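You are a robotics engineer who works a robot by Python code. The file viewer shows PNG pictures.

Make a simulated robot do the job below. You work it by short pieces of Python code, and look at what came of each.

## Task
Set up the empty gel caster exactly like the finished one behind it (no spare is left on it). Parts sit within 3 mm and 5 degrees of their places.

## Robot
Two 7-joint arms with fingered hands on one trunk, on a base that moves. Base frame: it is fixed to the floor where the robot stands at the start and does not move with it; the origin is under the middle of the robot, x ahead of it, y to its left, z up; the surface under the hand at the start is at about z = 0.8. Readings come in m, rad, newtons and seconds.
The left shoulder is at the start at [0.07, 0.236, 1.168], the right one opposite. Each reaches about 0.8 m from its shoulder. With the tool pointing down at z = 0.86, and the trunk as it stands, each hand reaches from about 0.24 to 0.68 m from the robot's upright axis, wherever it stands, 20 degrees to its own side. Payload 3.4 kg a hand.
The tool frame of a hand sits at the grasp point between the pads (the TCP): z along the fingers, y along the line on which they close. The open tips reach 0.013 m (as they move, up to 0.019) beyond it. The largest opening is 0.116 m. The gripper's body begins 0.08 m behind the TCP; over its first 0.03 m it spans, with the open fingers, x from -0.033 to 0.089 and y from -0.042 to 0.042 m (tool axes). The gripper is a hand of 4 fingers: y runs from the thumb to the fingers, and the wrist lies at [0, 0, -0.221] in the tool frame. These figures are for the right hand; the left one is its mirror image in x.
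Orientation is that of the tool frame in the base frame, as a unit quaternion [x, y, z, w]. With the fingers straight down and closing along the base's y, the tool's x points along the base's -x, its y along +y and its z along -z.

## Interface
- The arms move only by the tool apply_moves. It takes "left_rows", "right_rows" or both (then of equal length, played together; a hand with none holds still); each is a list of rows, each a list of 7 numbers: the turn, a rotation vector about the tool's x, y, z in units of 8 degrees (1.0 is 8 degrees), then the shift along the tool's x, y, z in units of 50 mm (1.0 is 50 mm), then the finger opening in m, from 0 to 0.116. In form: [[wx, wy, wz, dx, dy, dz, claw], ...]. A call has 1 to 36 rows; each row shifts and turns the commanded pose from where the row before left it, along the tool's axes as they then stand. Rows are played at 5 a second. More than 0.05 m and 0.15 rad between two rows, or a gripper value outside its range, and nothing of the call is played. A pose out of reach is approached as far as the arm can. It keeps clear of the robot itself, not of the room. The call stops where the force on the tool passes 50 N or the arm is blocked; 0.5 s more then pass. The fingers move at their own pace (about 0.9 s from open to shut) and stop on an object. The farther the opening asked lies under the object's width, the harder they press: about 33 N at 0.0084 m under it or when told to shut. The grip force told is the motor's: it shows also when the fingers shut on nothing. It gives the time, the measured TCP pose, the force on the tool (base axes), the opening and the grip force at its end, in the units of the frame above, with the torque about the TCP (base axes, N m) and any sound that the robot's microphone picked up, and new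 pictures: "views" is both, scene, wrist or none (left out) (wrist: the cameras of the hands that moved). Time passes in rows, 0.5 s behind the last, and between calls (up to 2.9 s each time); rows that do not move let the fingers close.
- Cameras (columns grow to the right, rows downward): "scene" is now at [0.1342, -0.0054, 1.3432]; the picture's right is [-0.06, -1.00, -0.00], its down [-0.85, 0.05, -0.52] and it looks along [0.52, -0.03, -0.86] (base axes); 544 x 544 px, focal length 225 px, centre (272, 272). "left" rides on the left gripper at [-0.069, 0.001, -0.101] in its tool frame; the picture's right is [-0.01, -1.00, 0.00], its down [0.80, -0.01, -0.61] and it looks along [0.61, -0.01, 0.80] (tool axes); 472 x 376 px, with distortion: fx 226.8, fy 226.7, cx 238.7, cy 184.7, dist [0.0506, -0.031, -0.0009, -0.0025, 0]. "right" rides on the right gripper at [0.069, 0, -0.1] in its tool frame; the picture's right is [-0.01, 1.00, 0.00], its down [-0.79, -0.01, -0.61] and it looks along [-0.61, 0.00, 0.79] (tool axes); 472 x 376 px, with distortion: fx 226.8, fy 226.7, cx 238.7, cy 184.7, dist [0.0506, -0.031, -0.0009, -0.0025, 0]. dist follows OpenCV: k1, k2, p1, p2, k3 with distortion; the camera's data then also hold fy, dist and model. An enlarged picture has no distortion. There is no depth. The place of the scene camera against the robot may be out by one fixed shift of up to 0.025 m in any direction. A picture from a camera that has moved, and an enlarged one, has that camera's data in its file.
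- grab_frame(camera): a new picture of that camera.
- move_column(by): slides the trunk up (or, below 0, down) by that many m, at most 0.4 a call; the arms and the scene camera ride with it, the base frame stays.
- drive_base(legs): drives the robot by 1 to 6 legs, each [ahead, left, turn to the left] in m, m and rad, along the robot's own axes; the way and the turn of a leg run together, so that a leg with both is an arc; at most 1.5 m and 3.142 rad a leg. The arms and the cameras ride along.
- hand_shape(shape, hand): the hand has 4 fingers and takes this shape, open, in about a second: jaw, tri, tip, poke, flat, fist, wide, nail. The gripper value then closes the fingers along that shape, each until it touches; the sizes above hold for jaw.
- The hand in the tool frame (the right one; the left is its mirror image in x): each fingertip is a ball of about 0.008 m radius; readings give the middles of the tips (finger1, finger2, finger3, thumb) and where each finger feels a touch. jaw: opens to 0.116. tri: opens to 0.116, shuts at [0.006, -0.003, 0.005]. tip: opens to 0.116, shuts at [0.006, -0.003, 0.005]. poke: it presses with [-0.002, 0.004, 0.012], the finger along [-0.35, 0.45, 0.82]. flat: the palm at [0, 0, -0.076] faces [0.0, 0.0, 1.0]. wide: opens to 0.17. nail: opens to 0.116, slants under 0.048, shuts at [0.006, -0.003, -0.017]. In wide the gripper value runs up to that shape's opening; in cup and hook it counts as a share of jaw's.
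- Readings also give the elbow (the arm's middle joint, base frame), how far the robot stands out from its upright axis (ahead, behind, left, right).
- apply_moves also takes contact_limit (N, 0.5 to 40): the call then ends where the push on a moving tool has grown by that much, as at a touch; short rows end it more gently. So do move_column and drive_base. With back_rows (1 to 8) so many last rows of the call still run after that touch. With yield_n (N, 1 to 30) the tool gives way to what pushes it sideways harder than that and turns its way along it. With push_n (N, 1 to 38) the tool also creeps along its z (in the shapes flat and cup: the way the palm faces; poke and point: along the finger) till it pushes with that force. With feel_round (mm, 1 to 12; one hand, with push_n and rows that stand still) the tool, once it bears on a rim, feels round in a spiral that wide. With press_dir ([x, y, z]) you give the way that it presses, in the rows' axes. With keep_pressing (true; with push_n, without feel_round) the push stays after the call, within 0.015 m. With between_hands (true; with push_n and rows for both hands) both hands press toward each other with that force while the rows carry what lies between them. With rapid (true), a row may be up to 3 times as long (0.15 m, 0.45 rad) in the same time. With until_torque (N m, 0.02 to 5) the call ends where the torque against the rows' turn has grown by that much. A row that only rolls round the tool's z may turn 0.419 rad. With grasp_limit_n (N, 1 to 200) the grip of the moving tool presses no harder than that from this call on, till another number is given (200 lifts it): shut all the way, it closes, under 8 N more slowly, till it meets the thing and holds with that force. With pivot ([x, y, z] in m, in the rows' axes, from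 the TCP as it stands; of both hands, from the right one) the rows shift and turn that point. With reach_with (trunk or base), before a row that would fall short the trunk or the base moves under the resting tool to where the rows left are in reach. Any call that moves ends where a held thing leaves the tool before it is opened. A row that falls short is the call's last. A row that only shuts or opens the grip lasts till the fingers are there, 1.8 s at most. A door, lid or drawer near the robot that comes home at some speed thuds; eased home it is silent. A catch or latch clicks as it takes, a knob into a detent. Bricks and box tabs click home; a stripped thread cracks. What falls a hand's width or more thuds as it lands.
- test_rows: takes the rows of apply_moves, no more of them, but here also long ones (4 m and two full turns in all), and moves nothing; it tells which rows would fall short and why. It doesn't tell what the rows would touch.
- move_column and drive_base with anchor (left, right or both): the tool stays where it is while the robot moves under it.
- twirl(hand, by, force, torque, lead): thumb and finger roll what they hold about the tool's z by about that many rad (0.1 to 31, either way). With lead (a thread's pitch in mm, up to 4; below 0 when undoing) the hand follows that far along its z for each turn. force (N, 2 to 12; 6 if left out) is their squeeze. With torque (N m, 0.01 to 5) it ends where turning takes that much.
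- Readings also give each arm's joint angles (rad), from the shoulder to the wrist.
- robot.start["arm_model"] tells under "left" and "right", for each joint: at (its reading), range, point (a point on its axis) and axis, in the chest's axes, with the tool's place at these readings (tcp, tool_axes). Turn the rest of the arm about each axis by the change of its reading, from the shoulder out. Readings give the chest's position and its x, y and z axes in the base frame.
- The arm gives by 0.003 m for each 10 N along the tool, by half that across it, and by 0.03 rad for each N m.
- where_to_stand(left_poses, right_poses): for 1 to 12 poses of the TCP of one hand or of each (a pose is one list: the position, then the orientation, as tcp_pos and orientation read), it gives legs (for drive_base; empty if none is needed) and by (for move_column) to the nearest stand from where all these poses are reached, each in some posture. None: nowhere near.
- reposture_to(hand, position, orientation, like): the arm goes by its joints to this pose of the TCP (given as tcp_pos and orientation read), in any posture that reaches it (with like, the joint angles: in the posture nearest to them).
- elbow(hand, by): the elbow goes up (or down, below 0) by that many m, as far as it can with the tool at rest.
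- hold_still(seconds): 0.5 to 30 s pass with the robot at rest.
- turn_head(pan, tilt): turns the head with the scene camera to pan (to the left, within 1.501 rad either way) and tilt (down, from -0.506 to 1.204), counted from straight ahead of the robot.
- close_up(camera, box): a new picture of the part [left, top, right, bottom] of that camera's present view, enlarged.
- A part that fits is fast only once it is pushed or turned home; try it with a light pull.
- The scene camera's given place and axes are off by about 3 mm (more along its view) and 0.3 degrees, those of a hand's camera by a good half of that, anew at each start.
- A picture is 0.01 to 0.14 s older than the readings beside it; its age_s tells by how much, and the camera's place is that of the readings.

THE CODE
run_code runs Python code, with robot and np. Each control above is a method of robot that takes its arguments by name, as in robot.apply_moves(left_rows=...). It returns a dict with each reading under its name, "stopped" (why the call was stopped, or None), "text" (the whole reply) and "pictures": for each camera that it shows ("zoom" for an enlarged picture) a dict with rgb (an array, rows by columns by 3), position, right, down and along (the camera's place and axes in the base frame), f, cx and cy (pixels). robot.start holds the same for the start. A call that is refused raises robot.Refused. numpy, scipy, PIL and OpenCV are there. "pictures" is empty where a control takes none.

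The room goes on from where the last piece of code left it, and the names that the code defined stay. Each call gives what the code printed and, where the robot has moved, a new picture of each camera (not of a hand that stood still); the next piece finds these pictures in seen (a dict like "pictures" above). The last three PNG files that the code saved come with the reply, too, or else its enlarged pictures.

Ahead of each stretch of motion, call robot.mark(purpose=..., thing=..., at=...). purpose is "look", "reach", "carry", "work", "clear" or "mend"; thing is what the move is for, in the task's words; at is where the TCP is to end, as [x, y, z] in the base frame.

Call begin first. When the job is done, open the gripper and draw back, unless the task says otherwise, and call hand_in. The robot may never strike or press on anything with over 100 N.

Request:
begin()

```text
The code runs in /workdir/runs/start0.
t: 0.0
left_tcp_pos: [0.4165, 0.1241, 1.0388]
left_orientation: [0.0, 1.0, 0.0, 0.0]
left_ft_force: [-0.3, 0.3, -0.3]
left_ft_torque: [0.0, -0.01, 0.02]
left_finger_gap: 0.1156
left_finger_force: 0.0
left_shape: jaw
left_fingertips: [[-0.019, 0.066, 0.0047], [0.0191, 0.0662, 0.0047], [0.0184, -0.0662, 0.0044], [-0.0196, -0.0658, 0.0048]]
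left_joint angles: [1.606, 0.717, -1.319, 1.946, -1.443, 1.815, -0.321]
left_elbow: [0.2927, 0.3965, 1.1815]
right_tcp_pos: [0.407, -0.2442, 1.0413]
right_orientation: [0.001, 1.0, 0.0, -0.001]
right_ft_force: [0.6, 0.4, 0.0]
right_ft_torque: [-0.03, -0.02, 0.0]
right_finger_gap: 0.1161
right_finger_force: 0.0
right_shape: jaw
right_fingertips: [[0.0188, 0.0655, 0.0054], [-0.019, 0.0659, 0.0052], [-0.0194, -0.0661, 0.0055], [0.0191, -0.0664, 0.0051]]
right_joint angles: [-0.494, 2.241, 0.644, 2.058, 2.108, -1.342, -0.775]
right_elbow: [0.1721, -0.4399, 1.3224]
trunk travel left (down, up): [-0.675, 0.265]
robot x, y, heading: [-0.0009, 0.0036, 0.002]
stands out: [0.512, 0.263, 0.461, 0.517]
chest position: [0.0039, -0.0013, 1.1681]
chest axes: [[1.0, 0.0, -0.0025], [0.0, 1.0, 0.0004], [0.0025, -0.0004, 1.0]]
head pan, tilt: [-0.061, 1.026]
at 0 s; pictures: scene, right, left
```

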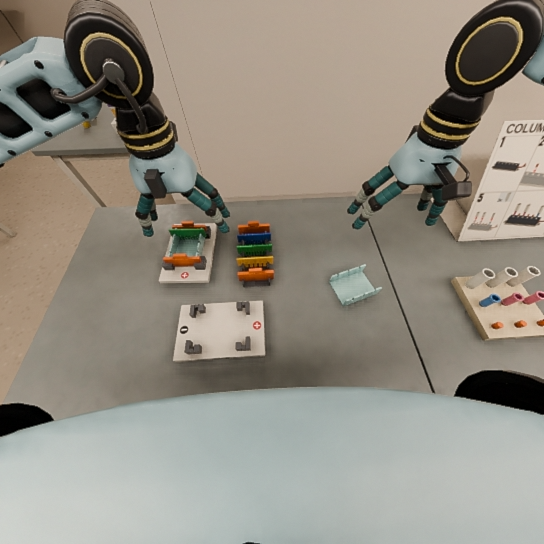

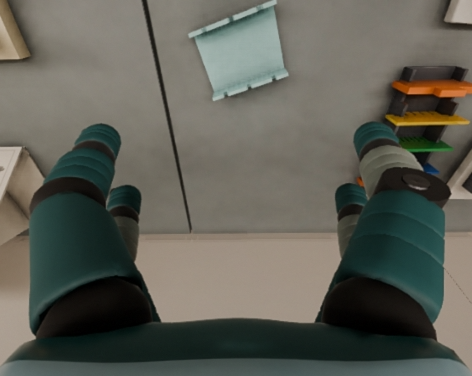

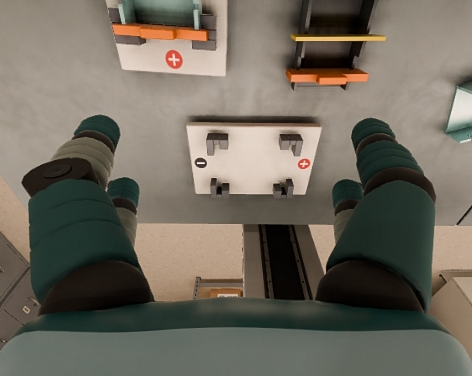

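```python
import numpy as np, cv2
from PIL import Image
print(robot.start.keys())
for k,v in robot.start['pictures'].items():
    print(k,{a:b for a,b in v.items() if a!='rgb'})
Z={}
def zoom(cam,box,name):
    r=robot.close_up(camera=cam,box=box)
    p=r['pictures']['zoom']; Z[name]=p
    Image.fromarray(p['rgb']).save(name+'.png')
    print(name,p['rgb'].shape,{a:b for a,b in p.items() if a!='rgb'})
    return p
zoom('scene',[145,205,235,295],'s_fin')
zoom('scene',[210,205,300,295],'s_rack')
zoom('scene',[165,280,275,390],'s_empty')
```

```text
dict_keys(['stopped', 'text', 't', 'left_tcp_pos', 'left_orientation', 'left_ft_force', 'left_ft_torque', 'left_finger_gap', 'left_finger_force', 'left_shape', 'left_fingertips', 'left_joint angles', 'left_elbow', 'right_tcp_pos', 'right_orientation', 'right_ft_force', 'right_ft_torque', 'right_finger_gap', 'right_finger_force', 'right_shape', 'right_fingertips', 'right_joint angles', 'right_elbow', 'trunk travel left (down, up)', 'robot x, y, heading', 'stands out', 'chest position', 'chest axes', 'head pan, tilt', 'pictures', 'arm_model'])
scene {'position': array([ 0.1342, -0.0054,  1.3432]), 'right': array([-6.110e-02, -9.981e-01, -2.000e-04]), 'down': array([-0.8547,  0.0524, -0.5165]), 'along': array([ 0.5156, -0.0314, -0.8563]), 'f': 225.4, 'cx': 272.0, 'cy': 272.0, 'age_s': 0.079}
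right {'position': array([ 0.3396, -0.2437,  1.142 ]), 'right': array([ 0.0103,  1.    , -0.001 ]), 'down': array([ 0.7951, -0.0075,  0.6065]), 'along': array([ 0.6065, -0.0071, -0.7951]), 'f': 226.8, 'cx': 238.7, 'cy': 184.7, 'fy': 226.7, 'dist': array([ 0.0506, -0.031 , -0.0009, -0.0025,  0.    ]), 'model': 'radial', 'age_s': 0.094}
left {'position': array([0.4852, 0.1252, 1.1377]), 'right': array([ 9.7e-03, -1.0e+00,  3.0e-04]), 'down': array([-0.7942, -0.0075,  0.6076]), 'along': array([-0.6076, -0.0061, -0.7942]), 'f': 226.8, 'cx': 238.7, 'cy': 184.7, 'fy': 226.7, 'dist': array([ 0.0506, -0.031 , -0.0009, -0.0025,  0.    ]), 'model': 'radial', 'age_s': 0.1}
s_fin (544, 544, 3) {'position': array([ 0.1342, -0.0054,  1.3432]), 'right': array([-6.110e-02, -9.981e-01, -2.000e-04]), 'down': array([-0.8547,  0.0524, -0.5165]), 'along': array([ 0.5156, -0.0314, -0.8563]), 'f': 1362.7, 'cx': 767.6, 'cy': 405.0, 'age_s': 0.079}
s_rack (544, 544, 3) {'position': array([ 0.1342, -0.0054,  1.3432]), 'right': array([-6.110e-02, -9.981e-01, -2.000e-04]), 'down': array([-0.8547,  0.0524, -0.5165]), 'along': array([ 0.5156, -0.0314, -0.8563]), 'f': 1362.7, 'cx': 374.8, 'cy': 405.0, 'age_s': 0.079}
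s_empty (544, 544, 3) {'position': array([ 0.1342, -0.0054,  1.3432]), 'right': array([-6.110e-02, -9.981e-01, -2.000e-04]), 'down': array([-0.8547,  0.0524, -0.5165]), 'along': array([ 0.5156, -0.0314, -0.8563]), 'f': 1114.9, 'cx': 529.2, 'cy': -39.6, 'age_s': 0.079}
at 0 s; pictures: s_fin.png, s_rack.png, s_empty.png
```

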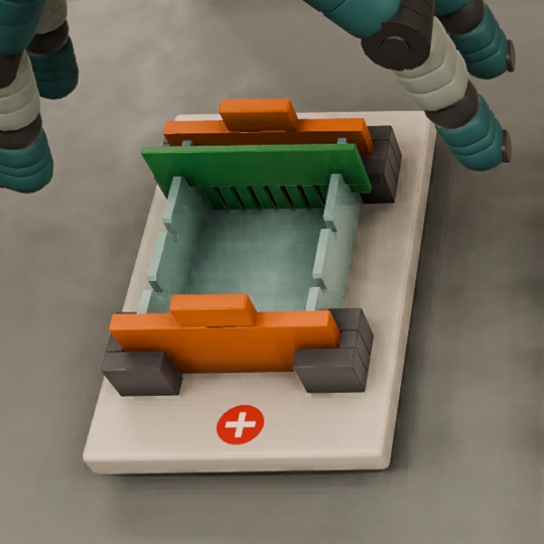

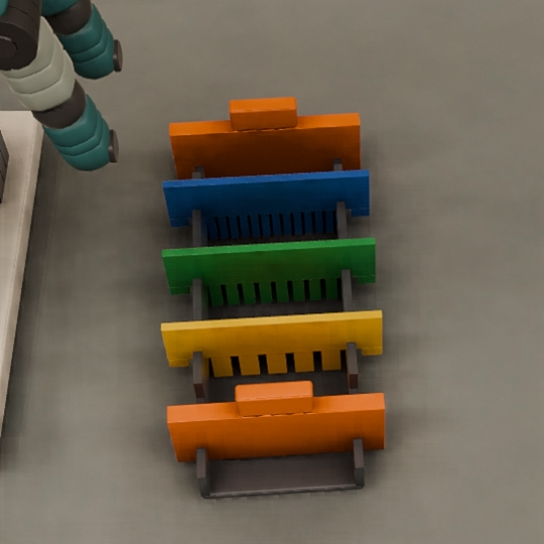

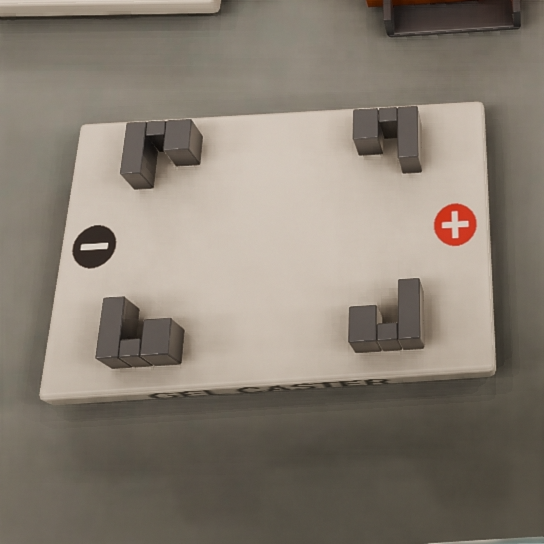

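```python
zoom('scene',[315,245,395,325],'s_tray')
zoom('right',[175,0,305,110],'r_tray')
zoom('left',[100,0,240,100],'l_fin')
```

```text
s_tray (544, 544, 3) {'position': array([ 0.1342, -0.0054,  1.3432]), 'right': array([-6.110e-02, -9.981e-01, -2.000e-04]), 'down': array([-0.8547,  0.0524, -0.5165]), 'along': array([ 0.5156, -0.0314, -0.8563]), 'f': 1533.0, 'cx': -292.4, 'cy': 183.6, 'age_s': 0.079}
r_tray (376, 472, 3) {'position': array([ 0.3396, -0.2437,  1.142 ]), 'right': array([ 0.0103,  1.    , -0.001 ]), 'down': array([ 0.7951, -0.0075,  0.6065]), 'along': array([ 0.6065, -0.0071, -0.7951]), 'f': 798.1, 'cx': 230.6, 'cy': 636.5, 'age_s': 0.094}
l_fin (376, 472, 3) {'position': array([0.4852, 0.1252, 1.1377]), 'right': array([ 9.7e-03, -1.0e+00,  3.0e-04]), 'down': array([-0.7942, -0.0075,  0.6076]), 'along': array([-0.6076, -0.0061, -0.7942]), 'f': 780.3, 'cx': 466.2, 'cy': 641.6, 'age_s': 0.1}
at 0 s; pictures: s_tray.png, r_tray.png, l_fin.png
```

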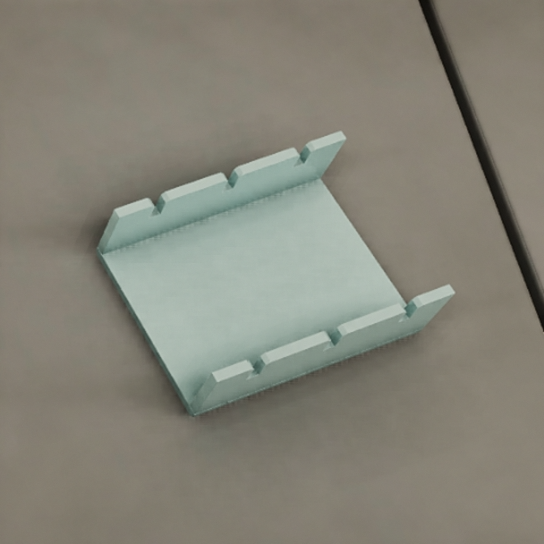

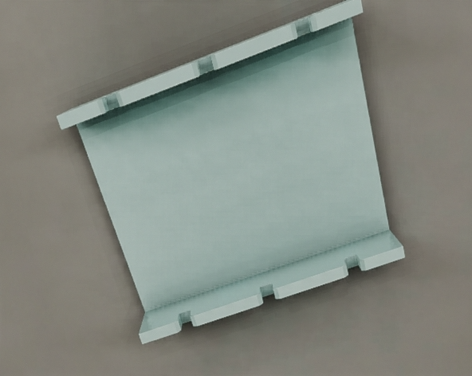

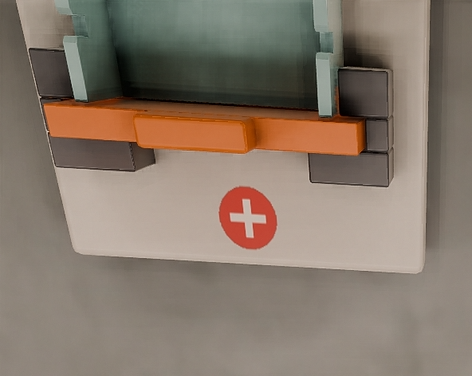

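```python
zoom('left',[180,100,330,220],'l_empty')
zoom('left',[275,0,395,100],'l_rack')
zoom('right',[352,55,472,185],'r_rack')
```

```text
l_empty (376, 472, 3) {'position': array([0.4852, 0.1252, 1.1377]), 'right': array([ 9.7e-03, -1.0e+00,  3.0e-04]), 'down': array([-0.7942, -0.0075,  0.6076]), 'along': array([-0.6076, -0.0061, -0.7942]), 'f': 714.8, 'cx': 184.7, 'cy': 264.9, 'age_s': 0.1}
l_rack (376, 472, 3) {'position': array([0.4852, 0.1252, 1.1377]), 'right': array([ 9.7e-03, -1.0e+00,  3.0e-04]), 'down': array([-0.7942, -0.0075,  0.6076]), 'along': array([-0.6076, -0.0061, -0.7942]), 'f': 867.5, 'cx': -128.1, 'cy': 694.7, 'age_s': 0.1}
r_rack (376, 472, 3) {'position': array([ 0.3396, -0.2437,  1.142 ]), 'right': array([ 0.0103,  1.    , -0.001 ]), 'down': array([ 0.7951, -0.0075,  0.6065]), 'along': array([ 0.6065, -0.0071, -0.7951]), 'f': 661.4, 'cx': -245.3, 'cy': 374.8, 'age_s': 0.094}
at 0 s; pictures: l_empty.png, l_rack.png, r_rack.png
```

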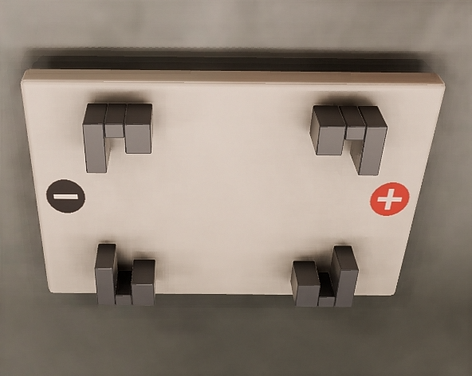

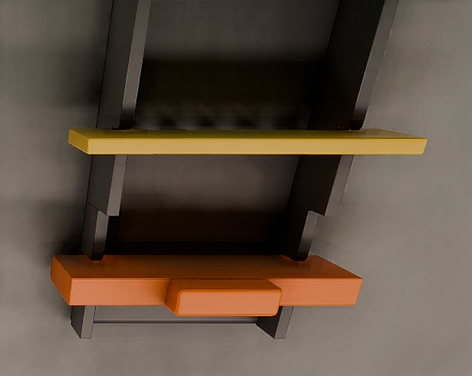

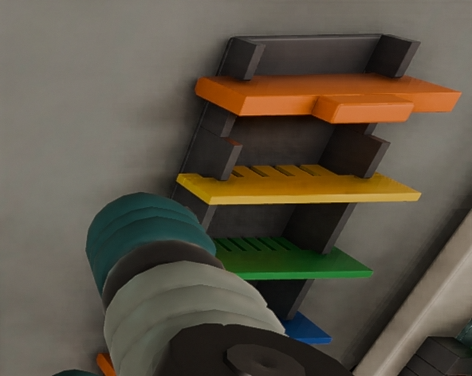

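```python
from scipy.spatial.transform import Rotation as Rot
from scipy.optimize import least_squares
def ray(p,u,v):
    x=(u-p['cx'])/p['f']; y=(v-p['cy'])/p.get('fy',p['f'])
    if 'dist' in p and p['dist'] is not None:
        K=np.array([[p['f'],0,p['cx']],[0,p.get('fy',p['f']),p['cy']],[0,0,1]])
        x,y=cv2.undistortPoints(np.array([[[u,v]]],float),K,np.array(p['dist']))[0,0]
    d=x*np.array(p['right'])+y*np.array(p['down'])+np.array(p['along'])
    return d/np.linalg.norm(d)
def onz(p,u,v,z,off=np.zeros(3)):
    d=ray(p,u,v); o=np.array(p['position'])+off
    return o+d*(z-o[2])/d[2]
def proj(p,X,off=np.zeros(3)):
    X=np.atleast_2d(X)-np.array(p['position'])-off
    c=np.stack([X@p['right'],X@p['down'],X@p['along']],1)
    x=c[:,0]/c[:,2]; y=c[:,1]/c[:,2]
    if 'dist' in p and p['dist'] is not None:
        k1,k2,p1,p2,k3=p['dist']; r2=x*x+y*y; k=1+k1*r2+k2*r2*r2+k3*r2**3
        x,y=x*k+2*p1*x*y+p2*(r2+2*x*x), y*k+p1*(r2+2*y*y)+2*p2*x*y
    return np.stack([p['cx']+p['f']*x,p['cy']+p.get('fy',p['f'])*y],1)
def tri(obs):
    A=np.zeros((3,3));b=np.zeros(3)
    for p,u,v,*o in obs:
        d=ray(p,u,v);M=np.eye(3)-np.outer(d,d);A+=M;b+=M@(np.array(p['position'])+(o[0] if o else 0))
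    X=np.linalg.solve(A,b)
    e=[np.linalg.norm(np.cross(ray(p,u,v),X-np.array(p['position'])-(o[0] if o else 0))) for p,u,v,*o in obs]
    return X,np.round(e,4)
def big(name,s=2,box=None,out=None,grid=50):
    im=Z[name]['rgb']
    if box is None: box=[0,0,im.shape[1],im.shape[0]]
    c=im[box[1]:box[3],box[0]:box[2]]
    c=cv2.resize(c,None,fx=s,fy=s,interpolation=cv2.INTER_CUBIC).copy()
    for x in range((box[0]+grid-1)//grid*grid,box[2],grid):
        X=int((x-box[0]+.5)*s); cv2.line(c,(X,0),(X,8),(255,255,0),1); cv2.putText(c,str(x),(X+2,18),0,0.4,(255,255,0),1)
    for y in range((box[1]+grid-1)//grid*grid,box[3],grid):
        Y=int((y-box[1]+.5)*s); cv2.line(c,(0,Y),(8,Y),(255,255,0),1); cv2.putText(c,str(y),(10,Y+4),0,0.4,(255,255,0),1)
    Image.fromarray(c).save(out or ('b_'+name+'.png'))
big('s_fin');big('s_empty');big('l_empty')
```

```text
at 0 s; pictures: b_s_fin.png, b_s_empty.png, b_l_empty.png
```

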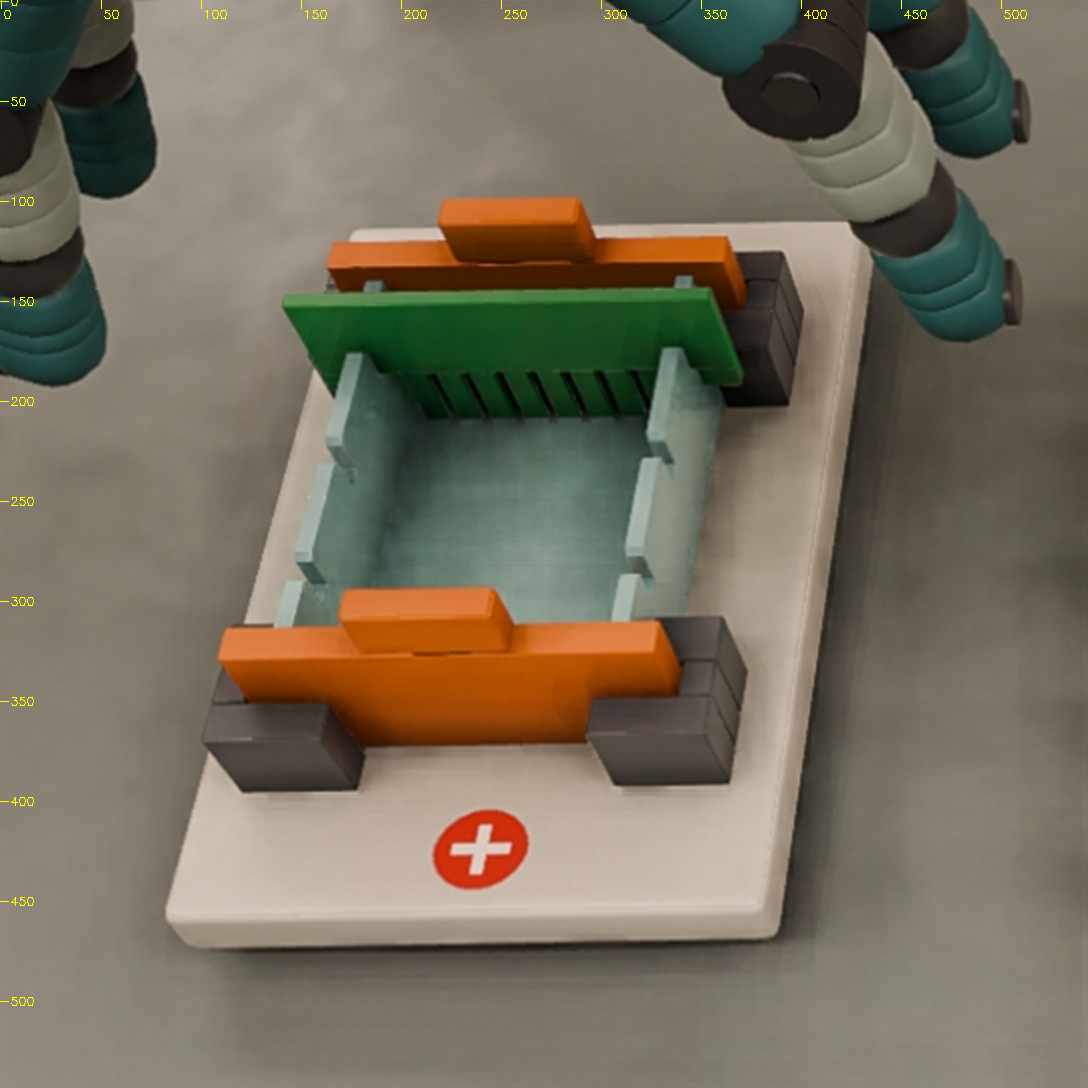

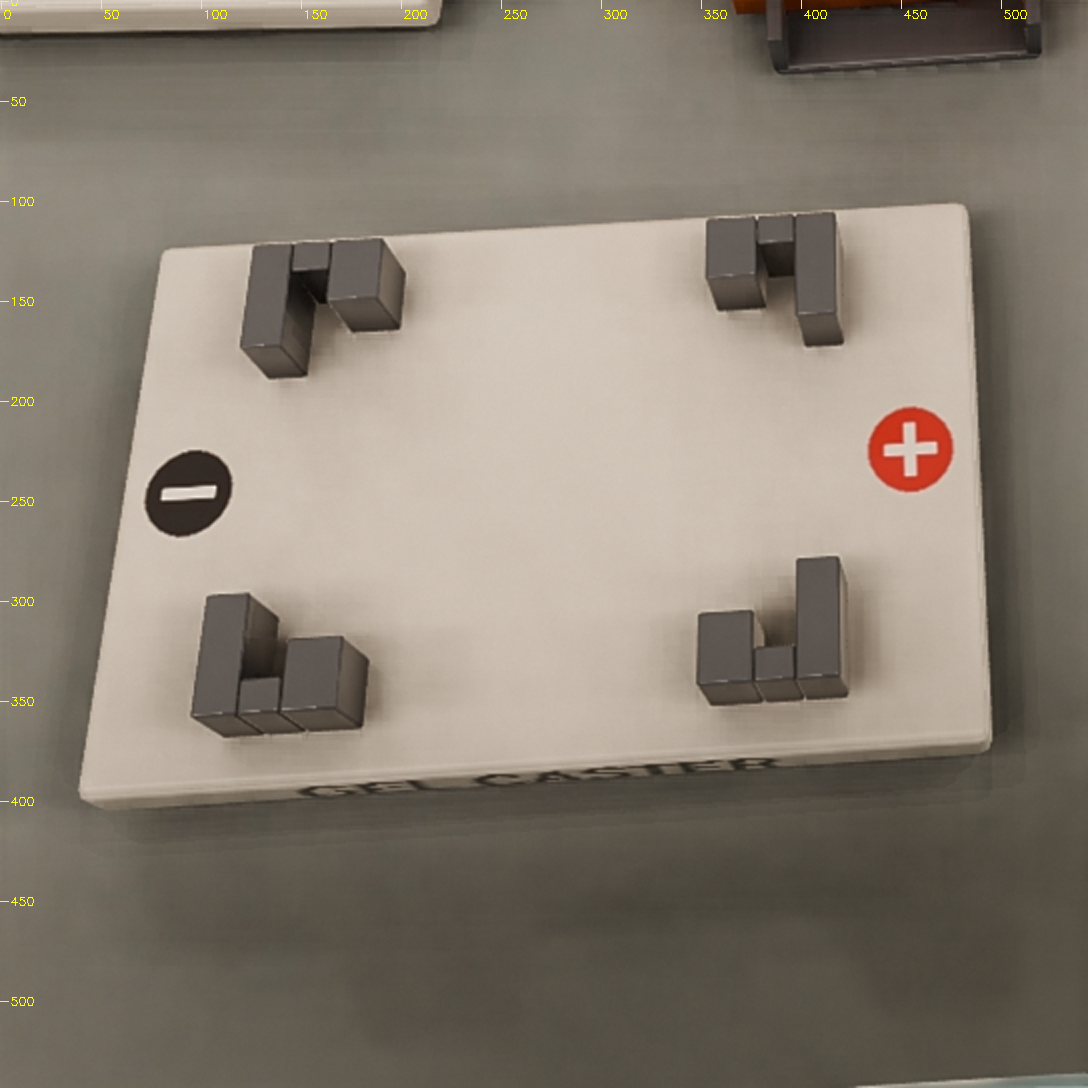

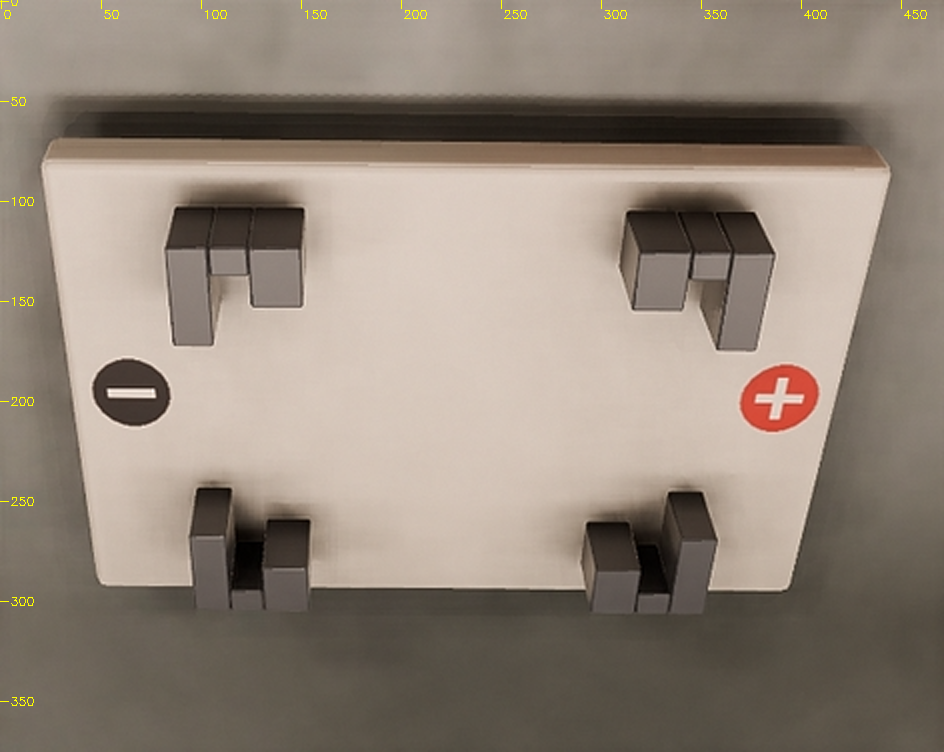

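```python
big('s_tray');big('r_tray');big('s_rack')
```

```text
at 0 s; pictures: b_s_tray.png, b_r_tray.png, b_s_rack.png
```

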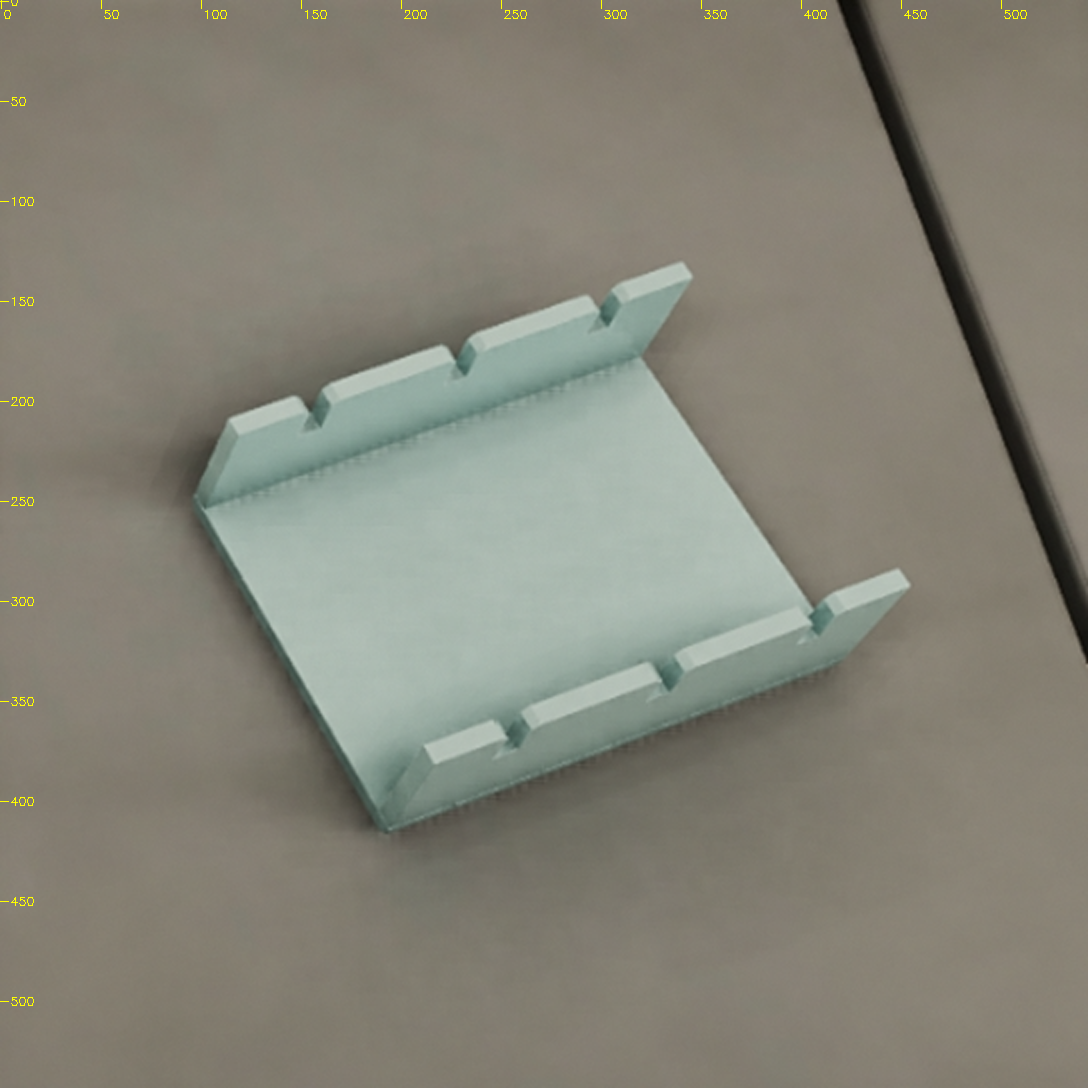

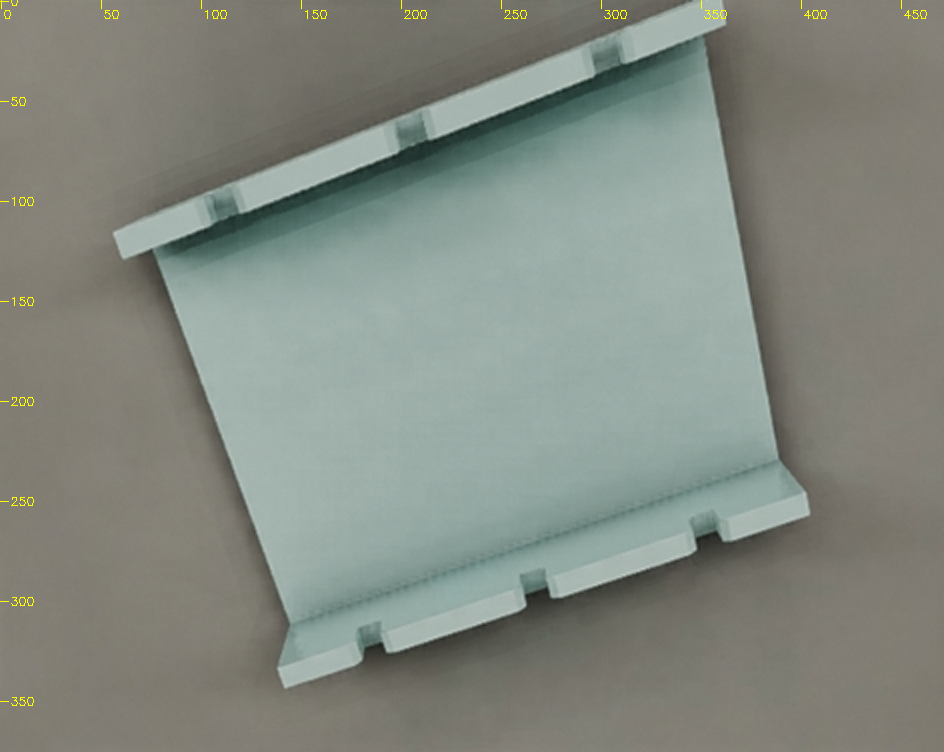

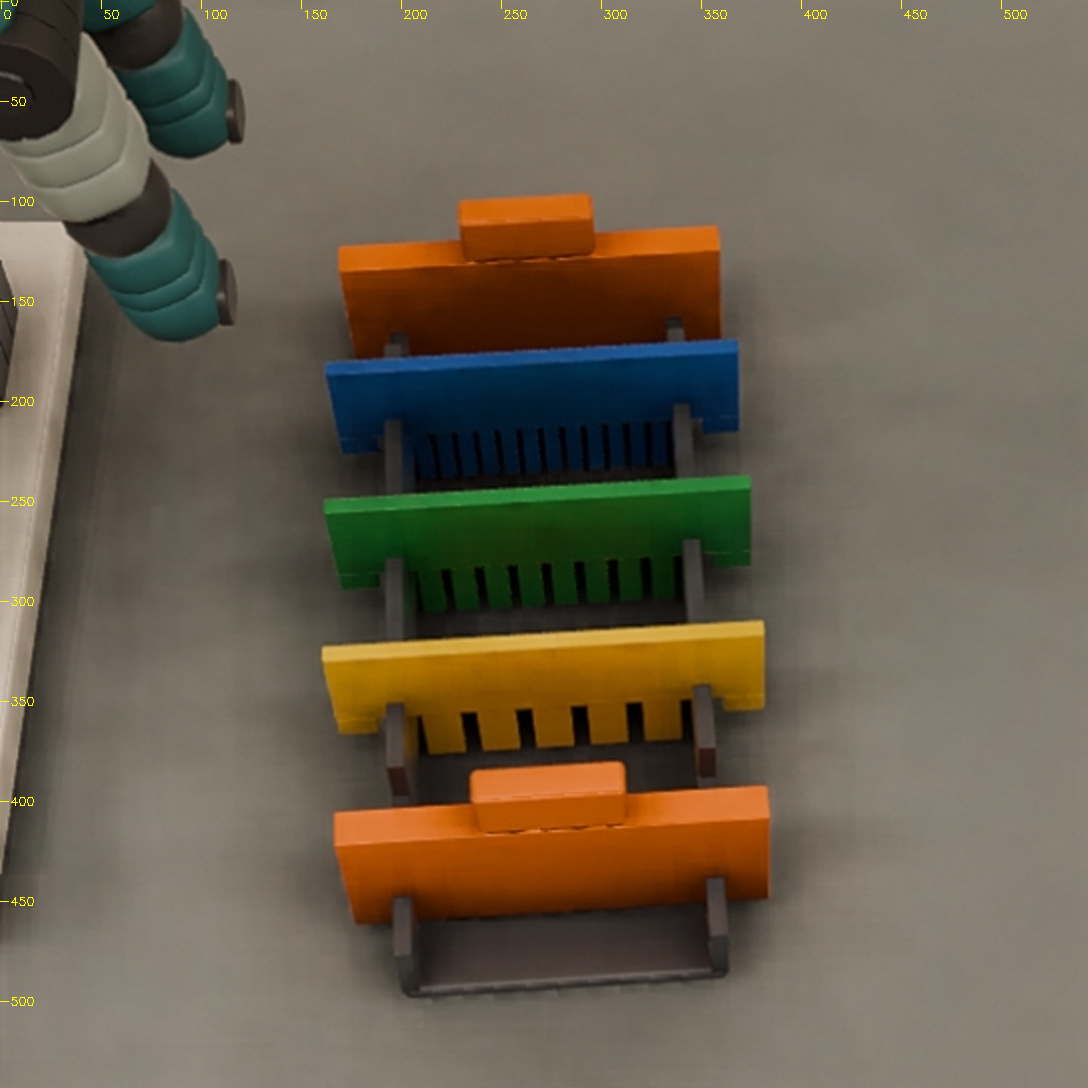

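```python
big('l_fin');big('l_rack');big('r_rack')
```

```text
at 0 s; pictures: b_l_fin.png, b_l_rack.png, b_r_rack.png
```

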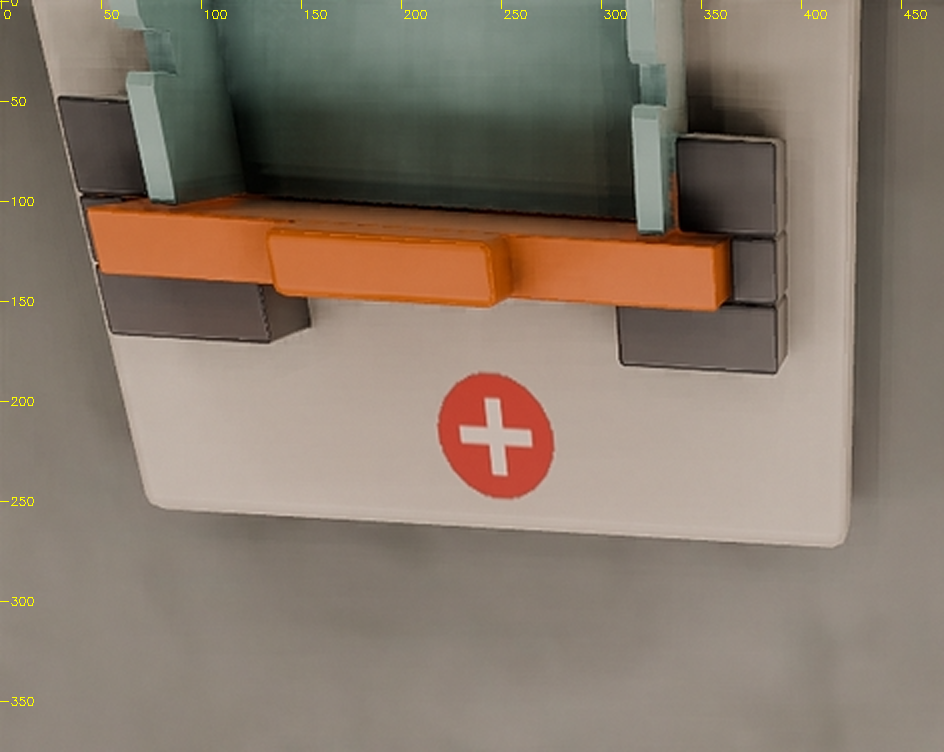

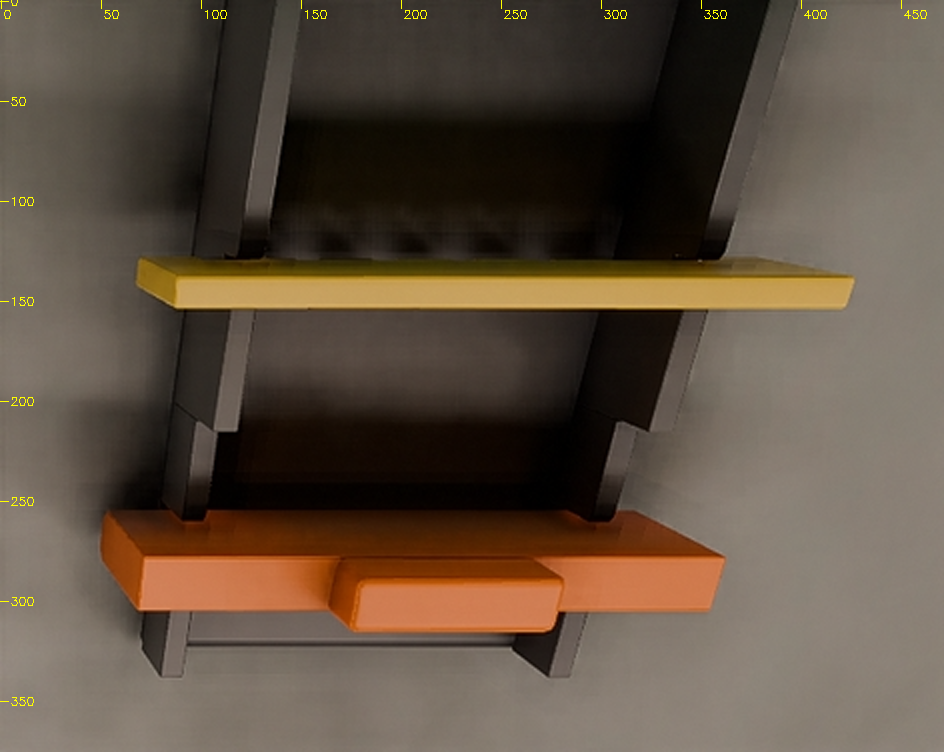

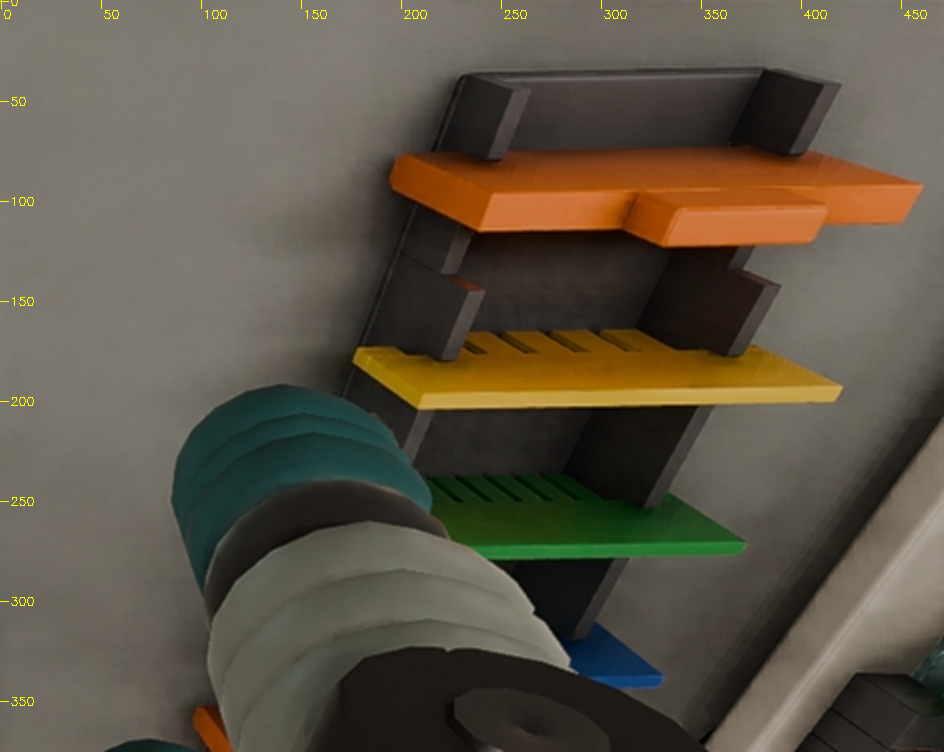

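```python
def Rz(a): c,s=np.cos(a),np.sin(a); return np.array([[c,-s,0],[s,c,0],[0,0,1]])
P0=dict(zt=0.80,t=0.01,hb=0.03,a1=0.03,a2=0.041,a3=0.052,a4=0.062,b0=0.022,b1=0.036,b2=0.045,b3=0.052,L=0.09,W=0.06,
 ex=0.33,ey=0.11,eyaw=-np.pi/2, fx=0.5,fy=0.18,fyaw=np.pi,
 tx=0.41,ty=-0.24,tyaw=-np.pi/2+0.3,tL=0.04,tW=0.035,tw=0.004,tH=0.028,tf=0.003,
 ryaw=0.0,dL=0.045,dT=0.005,dH=0.036,gL=0.015,gH=0.048,cL=0.046,cT=0.0025,
 d1x=0.43,d1y=0.02,d2x=0.58,d2y=0.02,cyx=0.47,cyy=0.02,cgx=0.5,cgy=0.02,cbx=0.54,cby=0.02,rz=0.004,cH=0.05,fcH=0.06,fca=-0.026)
for c in 'slr':
    for k in ['x','y','z','rx','ry','rz']: P0[c+'_'+k]=0.0
def W_(P,o,a,b,h):
    if o=='e': return np.array([P['ex'],P['ey'],P['zt']])+Rz(P['eyaw'])@[a,b,h]
    if o=='f': return np.array([P['fx'],P['fy'],P['zt']])+Rz(P['fyaw'])@[a,b,h]
    if o=='t': return np.array([P['tx'],P['ty'],P['zt']])+Rz(P['tyaw'])@[a,b,h]
    return np.array([P[o+'x'],P[o+'y'],P['zt']])+Rz(P['ryaw'])@[a,b,h]
def corr(p,P,c):
    # camera-frame correction
    Rm=np.stack([p['right'],p['down'],p['along']],1)
    U,_,Vt=np.linalg.svd(Rm);Rm=U@Vt
    R2=Rm@Rot.from_rotvec([P[c+'_rx'],P[c+'_ry'],P[c+'_rz']]).as_matrix()
    q=dict(p); q['position']=np.array(p['position'])+Rm@[P[c+'_x'],P[c+'_y'],P[c+'_z']]
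    q['right'],q['down'],q['along']=R2.T
    return q
OBS=[]
def ob(img,o,expr,u,v): OBS.append((img,o,compile(expr,'e','eval'),u/2,v/2,expr))
for e,s,l in [('-a4,b3,hb',(254,244),(166,248)),('-a3,b3,hb',(293,243),(208,248)),('-a3,b0,hb',(280,345),(213,345)),('-a4,b0,hb',(241,347),(173,345)),
 ('-a2,b3,hb',(332,241),(249,249)),('-a1,b3,hb',(383,239),(303,249)),('-a1,b1,hb',(378,295),(302,306)),('-a2,b1,hb',(327,297),(252,306)),
 ('a1,b3,hb',(707,219),(637,253)),('a2,b3,hb',(755,217),(690,253)),('a2,b1,hb',(755,274),(683,310)),('a1,b1,hb',(706,276),(633,309)),
 ('a3,b3,hb',(796,214),(732,254)),('a4,b3,hb',(836,212),(774,254)),('a4,b0,hb',(837,312),(756,350)),('a3,b0,hb',(796,314),(717,349)),
 ('-a4,-b0,hb',(207,595),(191,535)),('-a3,-b0,hb',(248,593),(231,535)),('-a3,-b3,hb',(236,714),(232,608)),('-a4,-b3,hb',(192,716),(195,608)),
 ('-a2,-b1,hb',(287,638),(264,567)),('-a1,-b1,hb',(342,636),(310,568)),('-a1,-b3,hb',(337,707),(309,609)),('-a2,-b3,hb',(281,710),(265,609)),
 ('a1,-b1,hb',(699,612),(596,571)),('a2,-b1,hb',(753,610),(640,571)),('a2,-b3,hb',(753,680),(636,612)),('a1,-b3,hb',(697,682),(592,612)),
 ('a3,-b0,hb',(797,559),(678,539)),('a4,-b0,hb',(839,557),(717,540)),('a4,-b3,hb',(841,677),(702,613)),('a3,-b3,hb',(796,679),(668,613)),
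 ('-a3,-b2,hb',(242,679),None),('-a2,-b2,hb',(281,678),None),('a2,-b2,hb',(755,647),None),('a3,-b2,hb',(795,646),None),('a2,b2,hb',(758,243),(692,279)),('-a2,b2,hb',(330,269),(248,275)),
 ('-a4,b0,t',(269,379),None),('-a3,b0,t',(306,377),None),('-a1,b1,t',(400,328),None),('a1,b1,t',(717,310),None),('a4,b0,t',(844,344),None),('a4,-b3,t',(848,696),None),('a1,-b3,t',(709,705),None),('-a1,-b3,t',(362,727),None),
 ('-a4,b3,t',None,(174,207)),('-a1,b3,t',None,(304,208)),('a1,b3,t',None,(627,211)),('a4,b3,t',None,(755,212)),('-a4,-b0,t',None,(196,488)),('a4,-b0,t',None,(703,492)),('-a1,-b1,t',None,(310,520)),('a1,-b1,t',None,(586,522)),
 ('-L,W,t',(162,248),(41,163)),('L,W,t',(968,203),(891,170)),('-L,-W,t',(78,796),(98,585)),('L,-W,t',(991,739),(790,591)),('-L,W,0',None,(51,138)),('L,W,0',None,(874,145))]:
    if s: ob('s_empty','e',e,*s)
    if l: ob('l_empty','e',e,*l)
# finished: +a=-x, +b=-y
for e,s,l in [('a4,-b3,hb',(204,741),(110,334)),('a4,-b0,hb',(321,738),(270,343)),('a4,b0,hb',(588,737),(620,365)),('a4,b3,hb',(703,735),(778,373)),('a1,b3,hb',(723,617),(777,140)),('-a4,b3,hb',(783,252),None),
  ('a4,-b3,t',(243,791),None),('a4,-b0,t',(357,790),None),('a4,b0,t',(615,785),None),('a4,b3,t',(730,783),None),('-a1,b3,t',(789,405),None),
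  ('(a2+a3)/2+dT,-dL,t+dH',(219,661),(101,273)),('(a2+a3)/2-dT,-dL,t+dH',(226,629),(88,209)),('(a2+a3)/2-dT,dL,t+dH',(660,621),(714,242)),('(a2+a3)/2+dT,dL,t+dH',(657,652),(715,311)),
  ('-(a2+a3)/2-dT,-dL,t+dH',(333,243),None),('-(a2+a3)/2-dT,dL,t+dH',(728,237),None),('-(a2+a3)/2+dT,-dL,t+dH',(328,267),None),
  ('(a2+a3)/2-dT,-gL,t+gH',(344,590),(267,232)),('(a2+a3)/2-dT,gL,t+gH',(495,587),(494,242)),('(a2+a3)/2+dT,gL,t+gH',(491,618),(495,307)),('(a2+a3)/2+dT,-gL,t+gH',(338,621),(273,295)),
  ('fca-cT,-cL,fcH',(285,296),None),('fca-cT,cL,fcH',(711,288),None),('fca+cT,-cL,fcH',(283,308),None),
  ('tL,-tW,t+tH',None,(147,203)),('tL,-tW+tw,t+tH',None,(176,204)),('tL,tW-tw,t+tH',None,(637,234)),('tL,tW,t+tH',None,(665,235)),('-tL,-tW,t+tH',(365,282),None),('-tL,tW,t+tH',(694,277),None)]:
    if s: ob('s_fin','f',e,*s)
    if l: ob('l_fin','f',e,*l)
# tray: +a ~ -y, +b ~ +x
for e,s,r in [('-tL,tW,tH',(229,418),(810,515)),('-tL,tW-tw,tH',(237,435),(807,492)),('tL,tW,tH',(683,261),(285,689)),('tL,tW-tw,tH',(693,276),(277,667)),
  ('-tL,-tW+tw,tH',(425,745),(727,24)),('-tL,-tW,tH',(434,765),None),('tL,-tW+tw,tH',(899,568),(123,260)),('tL,-tW,tH',(910,586),(112,233)),
  ('-tL,tW-tw,tf',(207,509),(779,460)),('tL,tW-tw,tf',(641,356),(290,623)),('-tL,-tW,0',(386,833),None),('-tL,tW,0',(194,500),None)]:
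    if s: ob('s_tray','t',e,*s)
    if r: ob('r_tray','t',e,*r)
# rack: a=+x, b=+y
for o,e,s,l,r in [('d1','dT,dL,rz+dH',(334,814),(144,557),(903,222)),('d1','-dT,dL,rz+dH',(334,846),(139,610),(923,184)),('d1','dT,-dL,rz+dH',(767,786),(725,557),(478,232)),('d1','-dT,-dL,rz+dH',(769,817),(710,611),(491,193)),
 ('d1','-dT,dL,rz',(356,924),None,None),('d1','-dT,-dL,rz',(769,897),None,(399,155)),('d1','dT,dL,rz',None,(105,510),None),('d1','dT,-dL,rz',None,(634,511),None),
 ('d1','dT,gL,rz+gH',(470,770),(358,578),(814,243)),('d1','dT,-gL,rz+gH',(625,761),(565,578),(665,247)),
 ('d2','dT,dL,rz+dH',(339,247),None,None),('d2','-dT,dL,rz+dH',(339,272),None,None),('d2','dT,-dL,rz+dH',(718,226),None,None),('d2','-dT,-dL,rz+dH',(720,250),None,None),('d2','dT,gL,rz+gH',(459,201),None,None),('d2','dT,-gL,rz+gH',(592,194),None,None),
 ('cy','cT,cL,cH',(322,647),(177,277),(836,402)),('cy','-cT,cL,cH',(322,661),(175,309),(843,386)),('cy','cT,-cL,cH',(764,621),(854,277),(418,410)),('cy','-cT,-cL,cH',(765,635),(845,309),(423,393)),
 ('cg','cT,cL,cH',(324,500),None,(741,555)),('cg','-cT,cL,cH',(324,513),None,(747,541)),('cg','cT,-cL,cH',(750,476),None,None),
 ('cb','cT,cL,cH',(326,363),None,(659,686)),('cb','cT,-cL,cH',(738,340),None,None)]:
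    if s: ob('s_rack',o,e,*s)
    if l: ob('l_rack',o,e,*l)
    if r: ob('r_rack',o,e,*r)
keys=list(P0)
def res(x,full=False):
    P=dict(zip(keys,x)); cams={n:corr(Z[n],P,n[0]) for n in set(o[0] for o in OBS)}
    r=[]
    for img,o,c,u,v,_ in OBS:
        r+=list((proj(cams[img],W_(P,o,*eval(c,{},P)))[0]-[u,v])/0.7)
    if full: return np.array(r).reshape(-1,2)*0.7
    for c,(sp,sr) in dict(s=(0.012,0.004),l=(0.0012,0.0025),r=(0.0012,0.0025)).items():
        r+=[P[c+'_'+k]/sp for k in 'xyz']+[P[c+'_r'+k]/sr for k in 'xyz']
    return np.array(r)
sol=least_squares(res,[P0[k] for k in keys],loss='soft_l1',x_scale=0.001)
P=dict(zip(keys,sol.x)); sd=np.sqrt(np.diag(np.linalg.pinv(sol.jac.T@sol.jac)))
for k,s in zip(keys,sd): print(k,round(P[k],4),'+-',round(s,4),end=' | ')
R_=res(sol.x,True);print('\nrms',R_.std())
for o,r in zip(OBS,R_):
    if np.abs(r).max()>1.5: print(o[0],o[1],o[5],r.round(1))
```

```text
zt 0.8008 +- 0.0024 | t 0.0218 +- 0.0007 | hb 0.0429 +- 0.0007 | a1 0.0384 +- 0.0002 | a2 0.0504 +- 0.0003 | a3 0.0596 +- 0.0003 | a4 0.0691 +- 0.0004 | b0 0.0285 +- 0.0002 | b1 0.0392 +- 0.0002 | b2 0.0471 +- 0.0003 | b3 0.0539 +- 0.0003 | L 0.0999 +- 0.0006 | W 0.0641 +- 0.0004 | ex 0.2854 +- 0.0017 | ey 0.1 +- 0.0013 | eyaw -1.5708 +- 0.0018 | fx 0.5193 +- 0.0016 | fy 0.2008 +- 0.0016 | fyaw 3.1003 +- 0.002 | tx 0.3811 +- 0.0016 | ty -0.2408 +- 0.0014 | tyaw -1.2715 +- 0.002 | tL 0.0501 +- 0.0003 | tW 0.0381 +- 0.0002 | tw 0.004 +- 0.0001 | tH 0.0329 +- 0.0004 | tf 0.003 +- 0.0005 | ryaw 0.0107 +- 0.002 | dL 0.0461 +- 0.0002 | dT 0.0039 +- 0.0001 | dH 0.0368 +- 0.0003 | gL 0.0159 +- 0.0001 | gH 0.0504 +- 0.0004 | cL 0.048 +- 0.0003 | cT 0.0019 +- 0.0001 | d1x 0.4204 +- 0.0015 | d1y 0.0144 +- 0.0011 | d2x 0.5809 +- 0.0017 | d2y 0.0159 +- 0.0011 | cyx 0.4605 +- 0.0015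 | cyy 0.0148 +- 0.0011 | cgx 0.5006 +- 0.0016 | cgy 0.0151 +- 0.0011 | cbx 0.5406 +- 0.0016 | cby 0.0154 +- 0.0011 | rz 0.0035 +- 0.0006 | cH 0.0472 +- 0.0007 | fcH 0.0686 +- 0.0009 | fca -0.0321 +- 0.0005 | s_x 0.005 +- 0.0013 | s_y 0.0137 +- 0.0022 | s_z -0.0025 +- 0.0019 | s_rx -0.0019 +- 0.0014 | s_ry -0.0002 +- 0.0014 | s_rz 0.0005 +- 0.0015 | l_x 0.0004 +- 0.0013 | l_y -0.0005 +- 0.0011 | l_z -0.0016 +- 0.0018 | l_rx -0.0038 +- 0.0014 | l_ry 0.0011 +- 0.0015 | l_rz -0.0001 +- 0.0016 | r_x 0.0004 +- 0.0013 | r_y -0.0016 +- 0.0019 | r_z -0.0001 +- 0.001 | r_rx 0.0032 +- 0.003 | r_ry 0.0016 +- 0.0019 | r_rz -0.0003 +- 0.0016 | 
rms 0.732066188699299
l_empty e a1,b3,hb [ 1.5 -0.6]
l_empty e -a3,-b0,hb [-2.6  0.3]
l_empty e a3,-b0,hb [ 1.7 -0. ]
l_empty e a2,b2,hb [-1.8  0.2]
l_empty e L,W,t [1.6 1.6]
s_empty e -L,-W,t [-1.8 -1.1]
s_empty e L,-W,t [-1.3 -2. ]
l_empty e -L,W,0 [ 2.5 -4.6]
l_empty e L,W,0 [-2.8 -4.2]
s_fin f a4,b0,hb [-0.8 -1.5]
s_fin f a4,b3,hb [ 0.8 -1.5]
l_fin f a1,b3,hb [-1.6  1.5]
l_fin f (a2+a3)/2-dT,dL,t+dH [0.1 3.1]
l_fin f (a2+a3)/2-dT,-gL,t+gH [-1.8 -1.4]
l_fin f (a2+a3)/2-dT,gL,t+gH [-1.9  0.6]
l_fin f tL,-tW,t+tH [ 2.1 -0.1]
s_rack d1 -dT,dL,rz [-0.1  1.7]
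s_rack d1 -dT,-dL,rz [-0.2  2.1]
r_rack d1 dT,-gL,rz+gH [-2.8 -0.1]
at 0 s; pictures: none, as the robot has not moved
```

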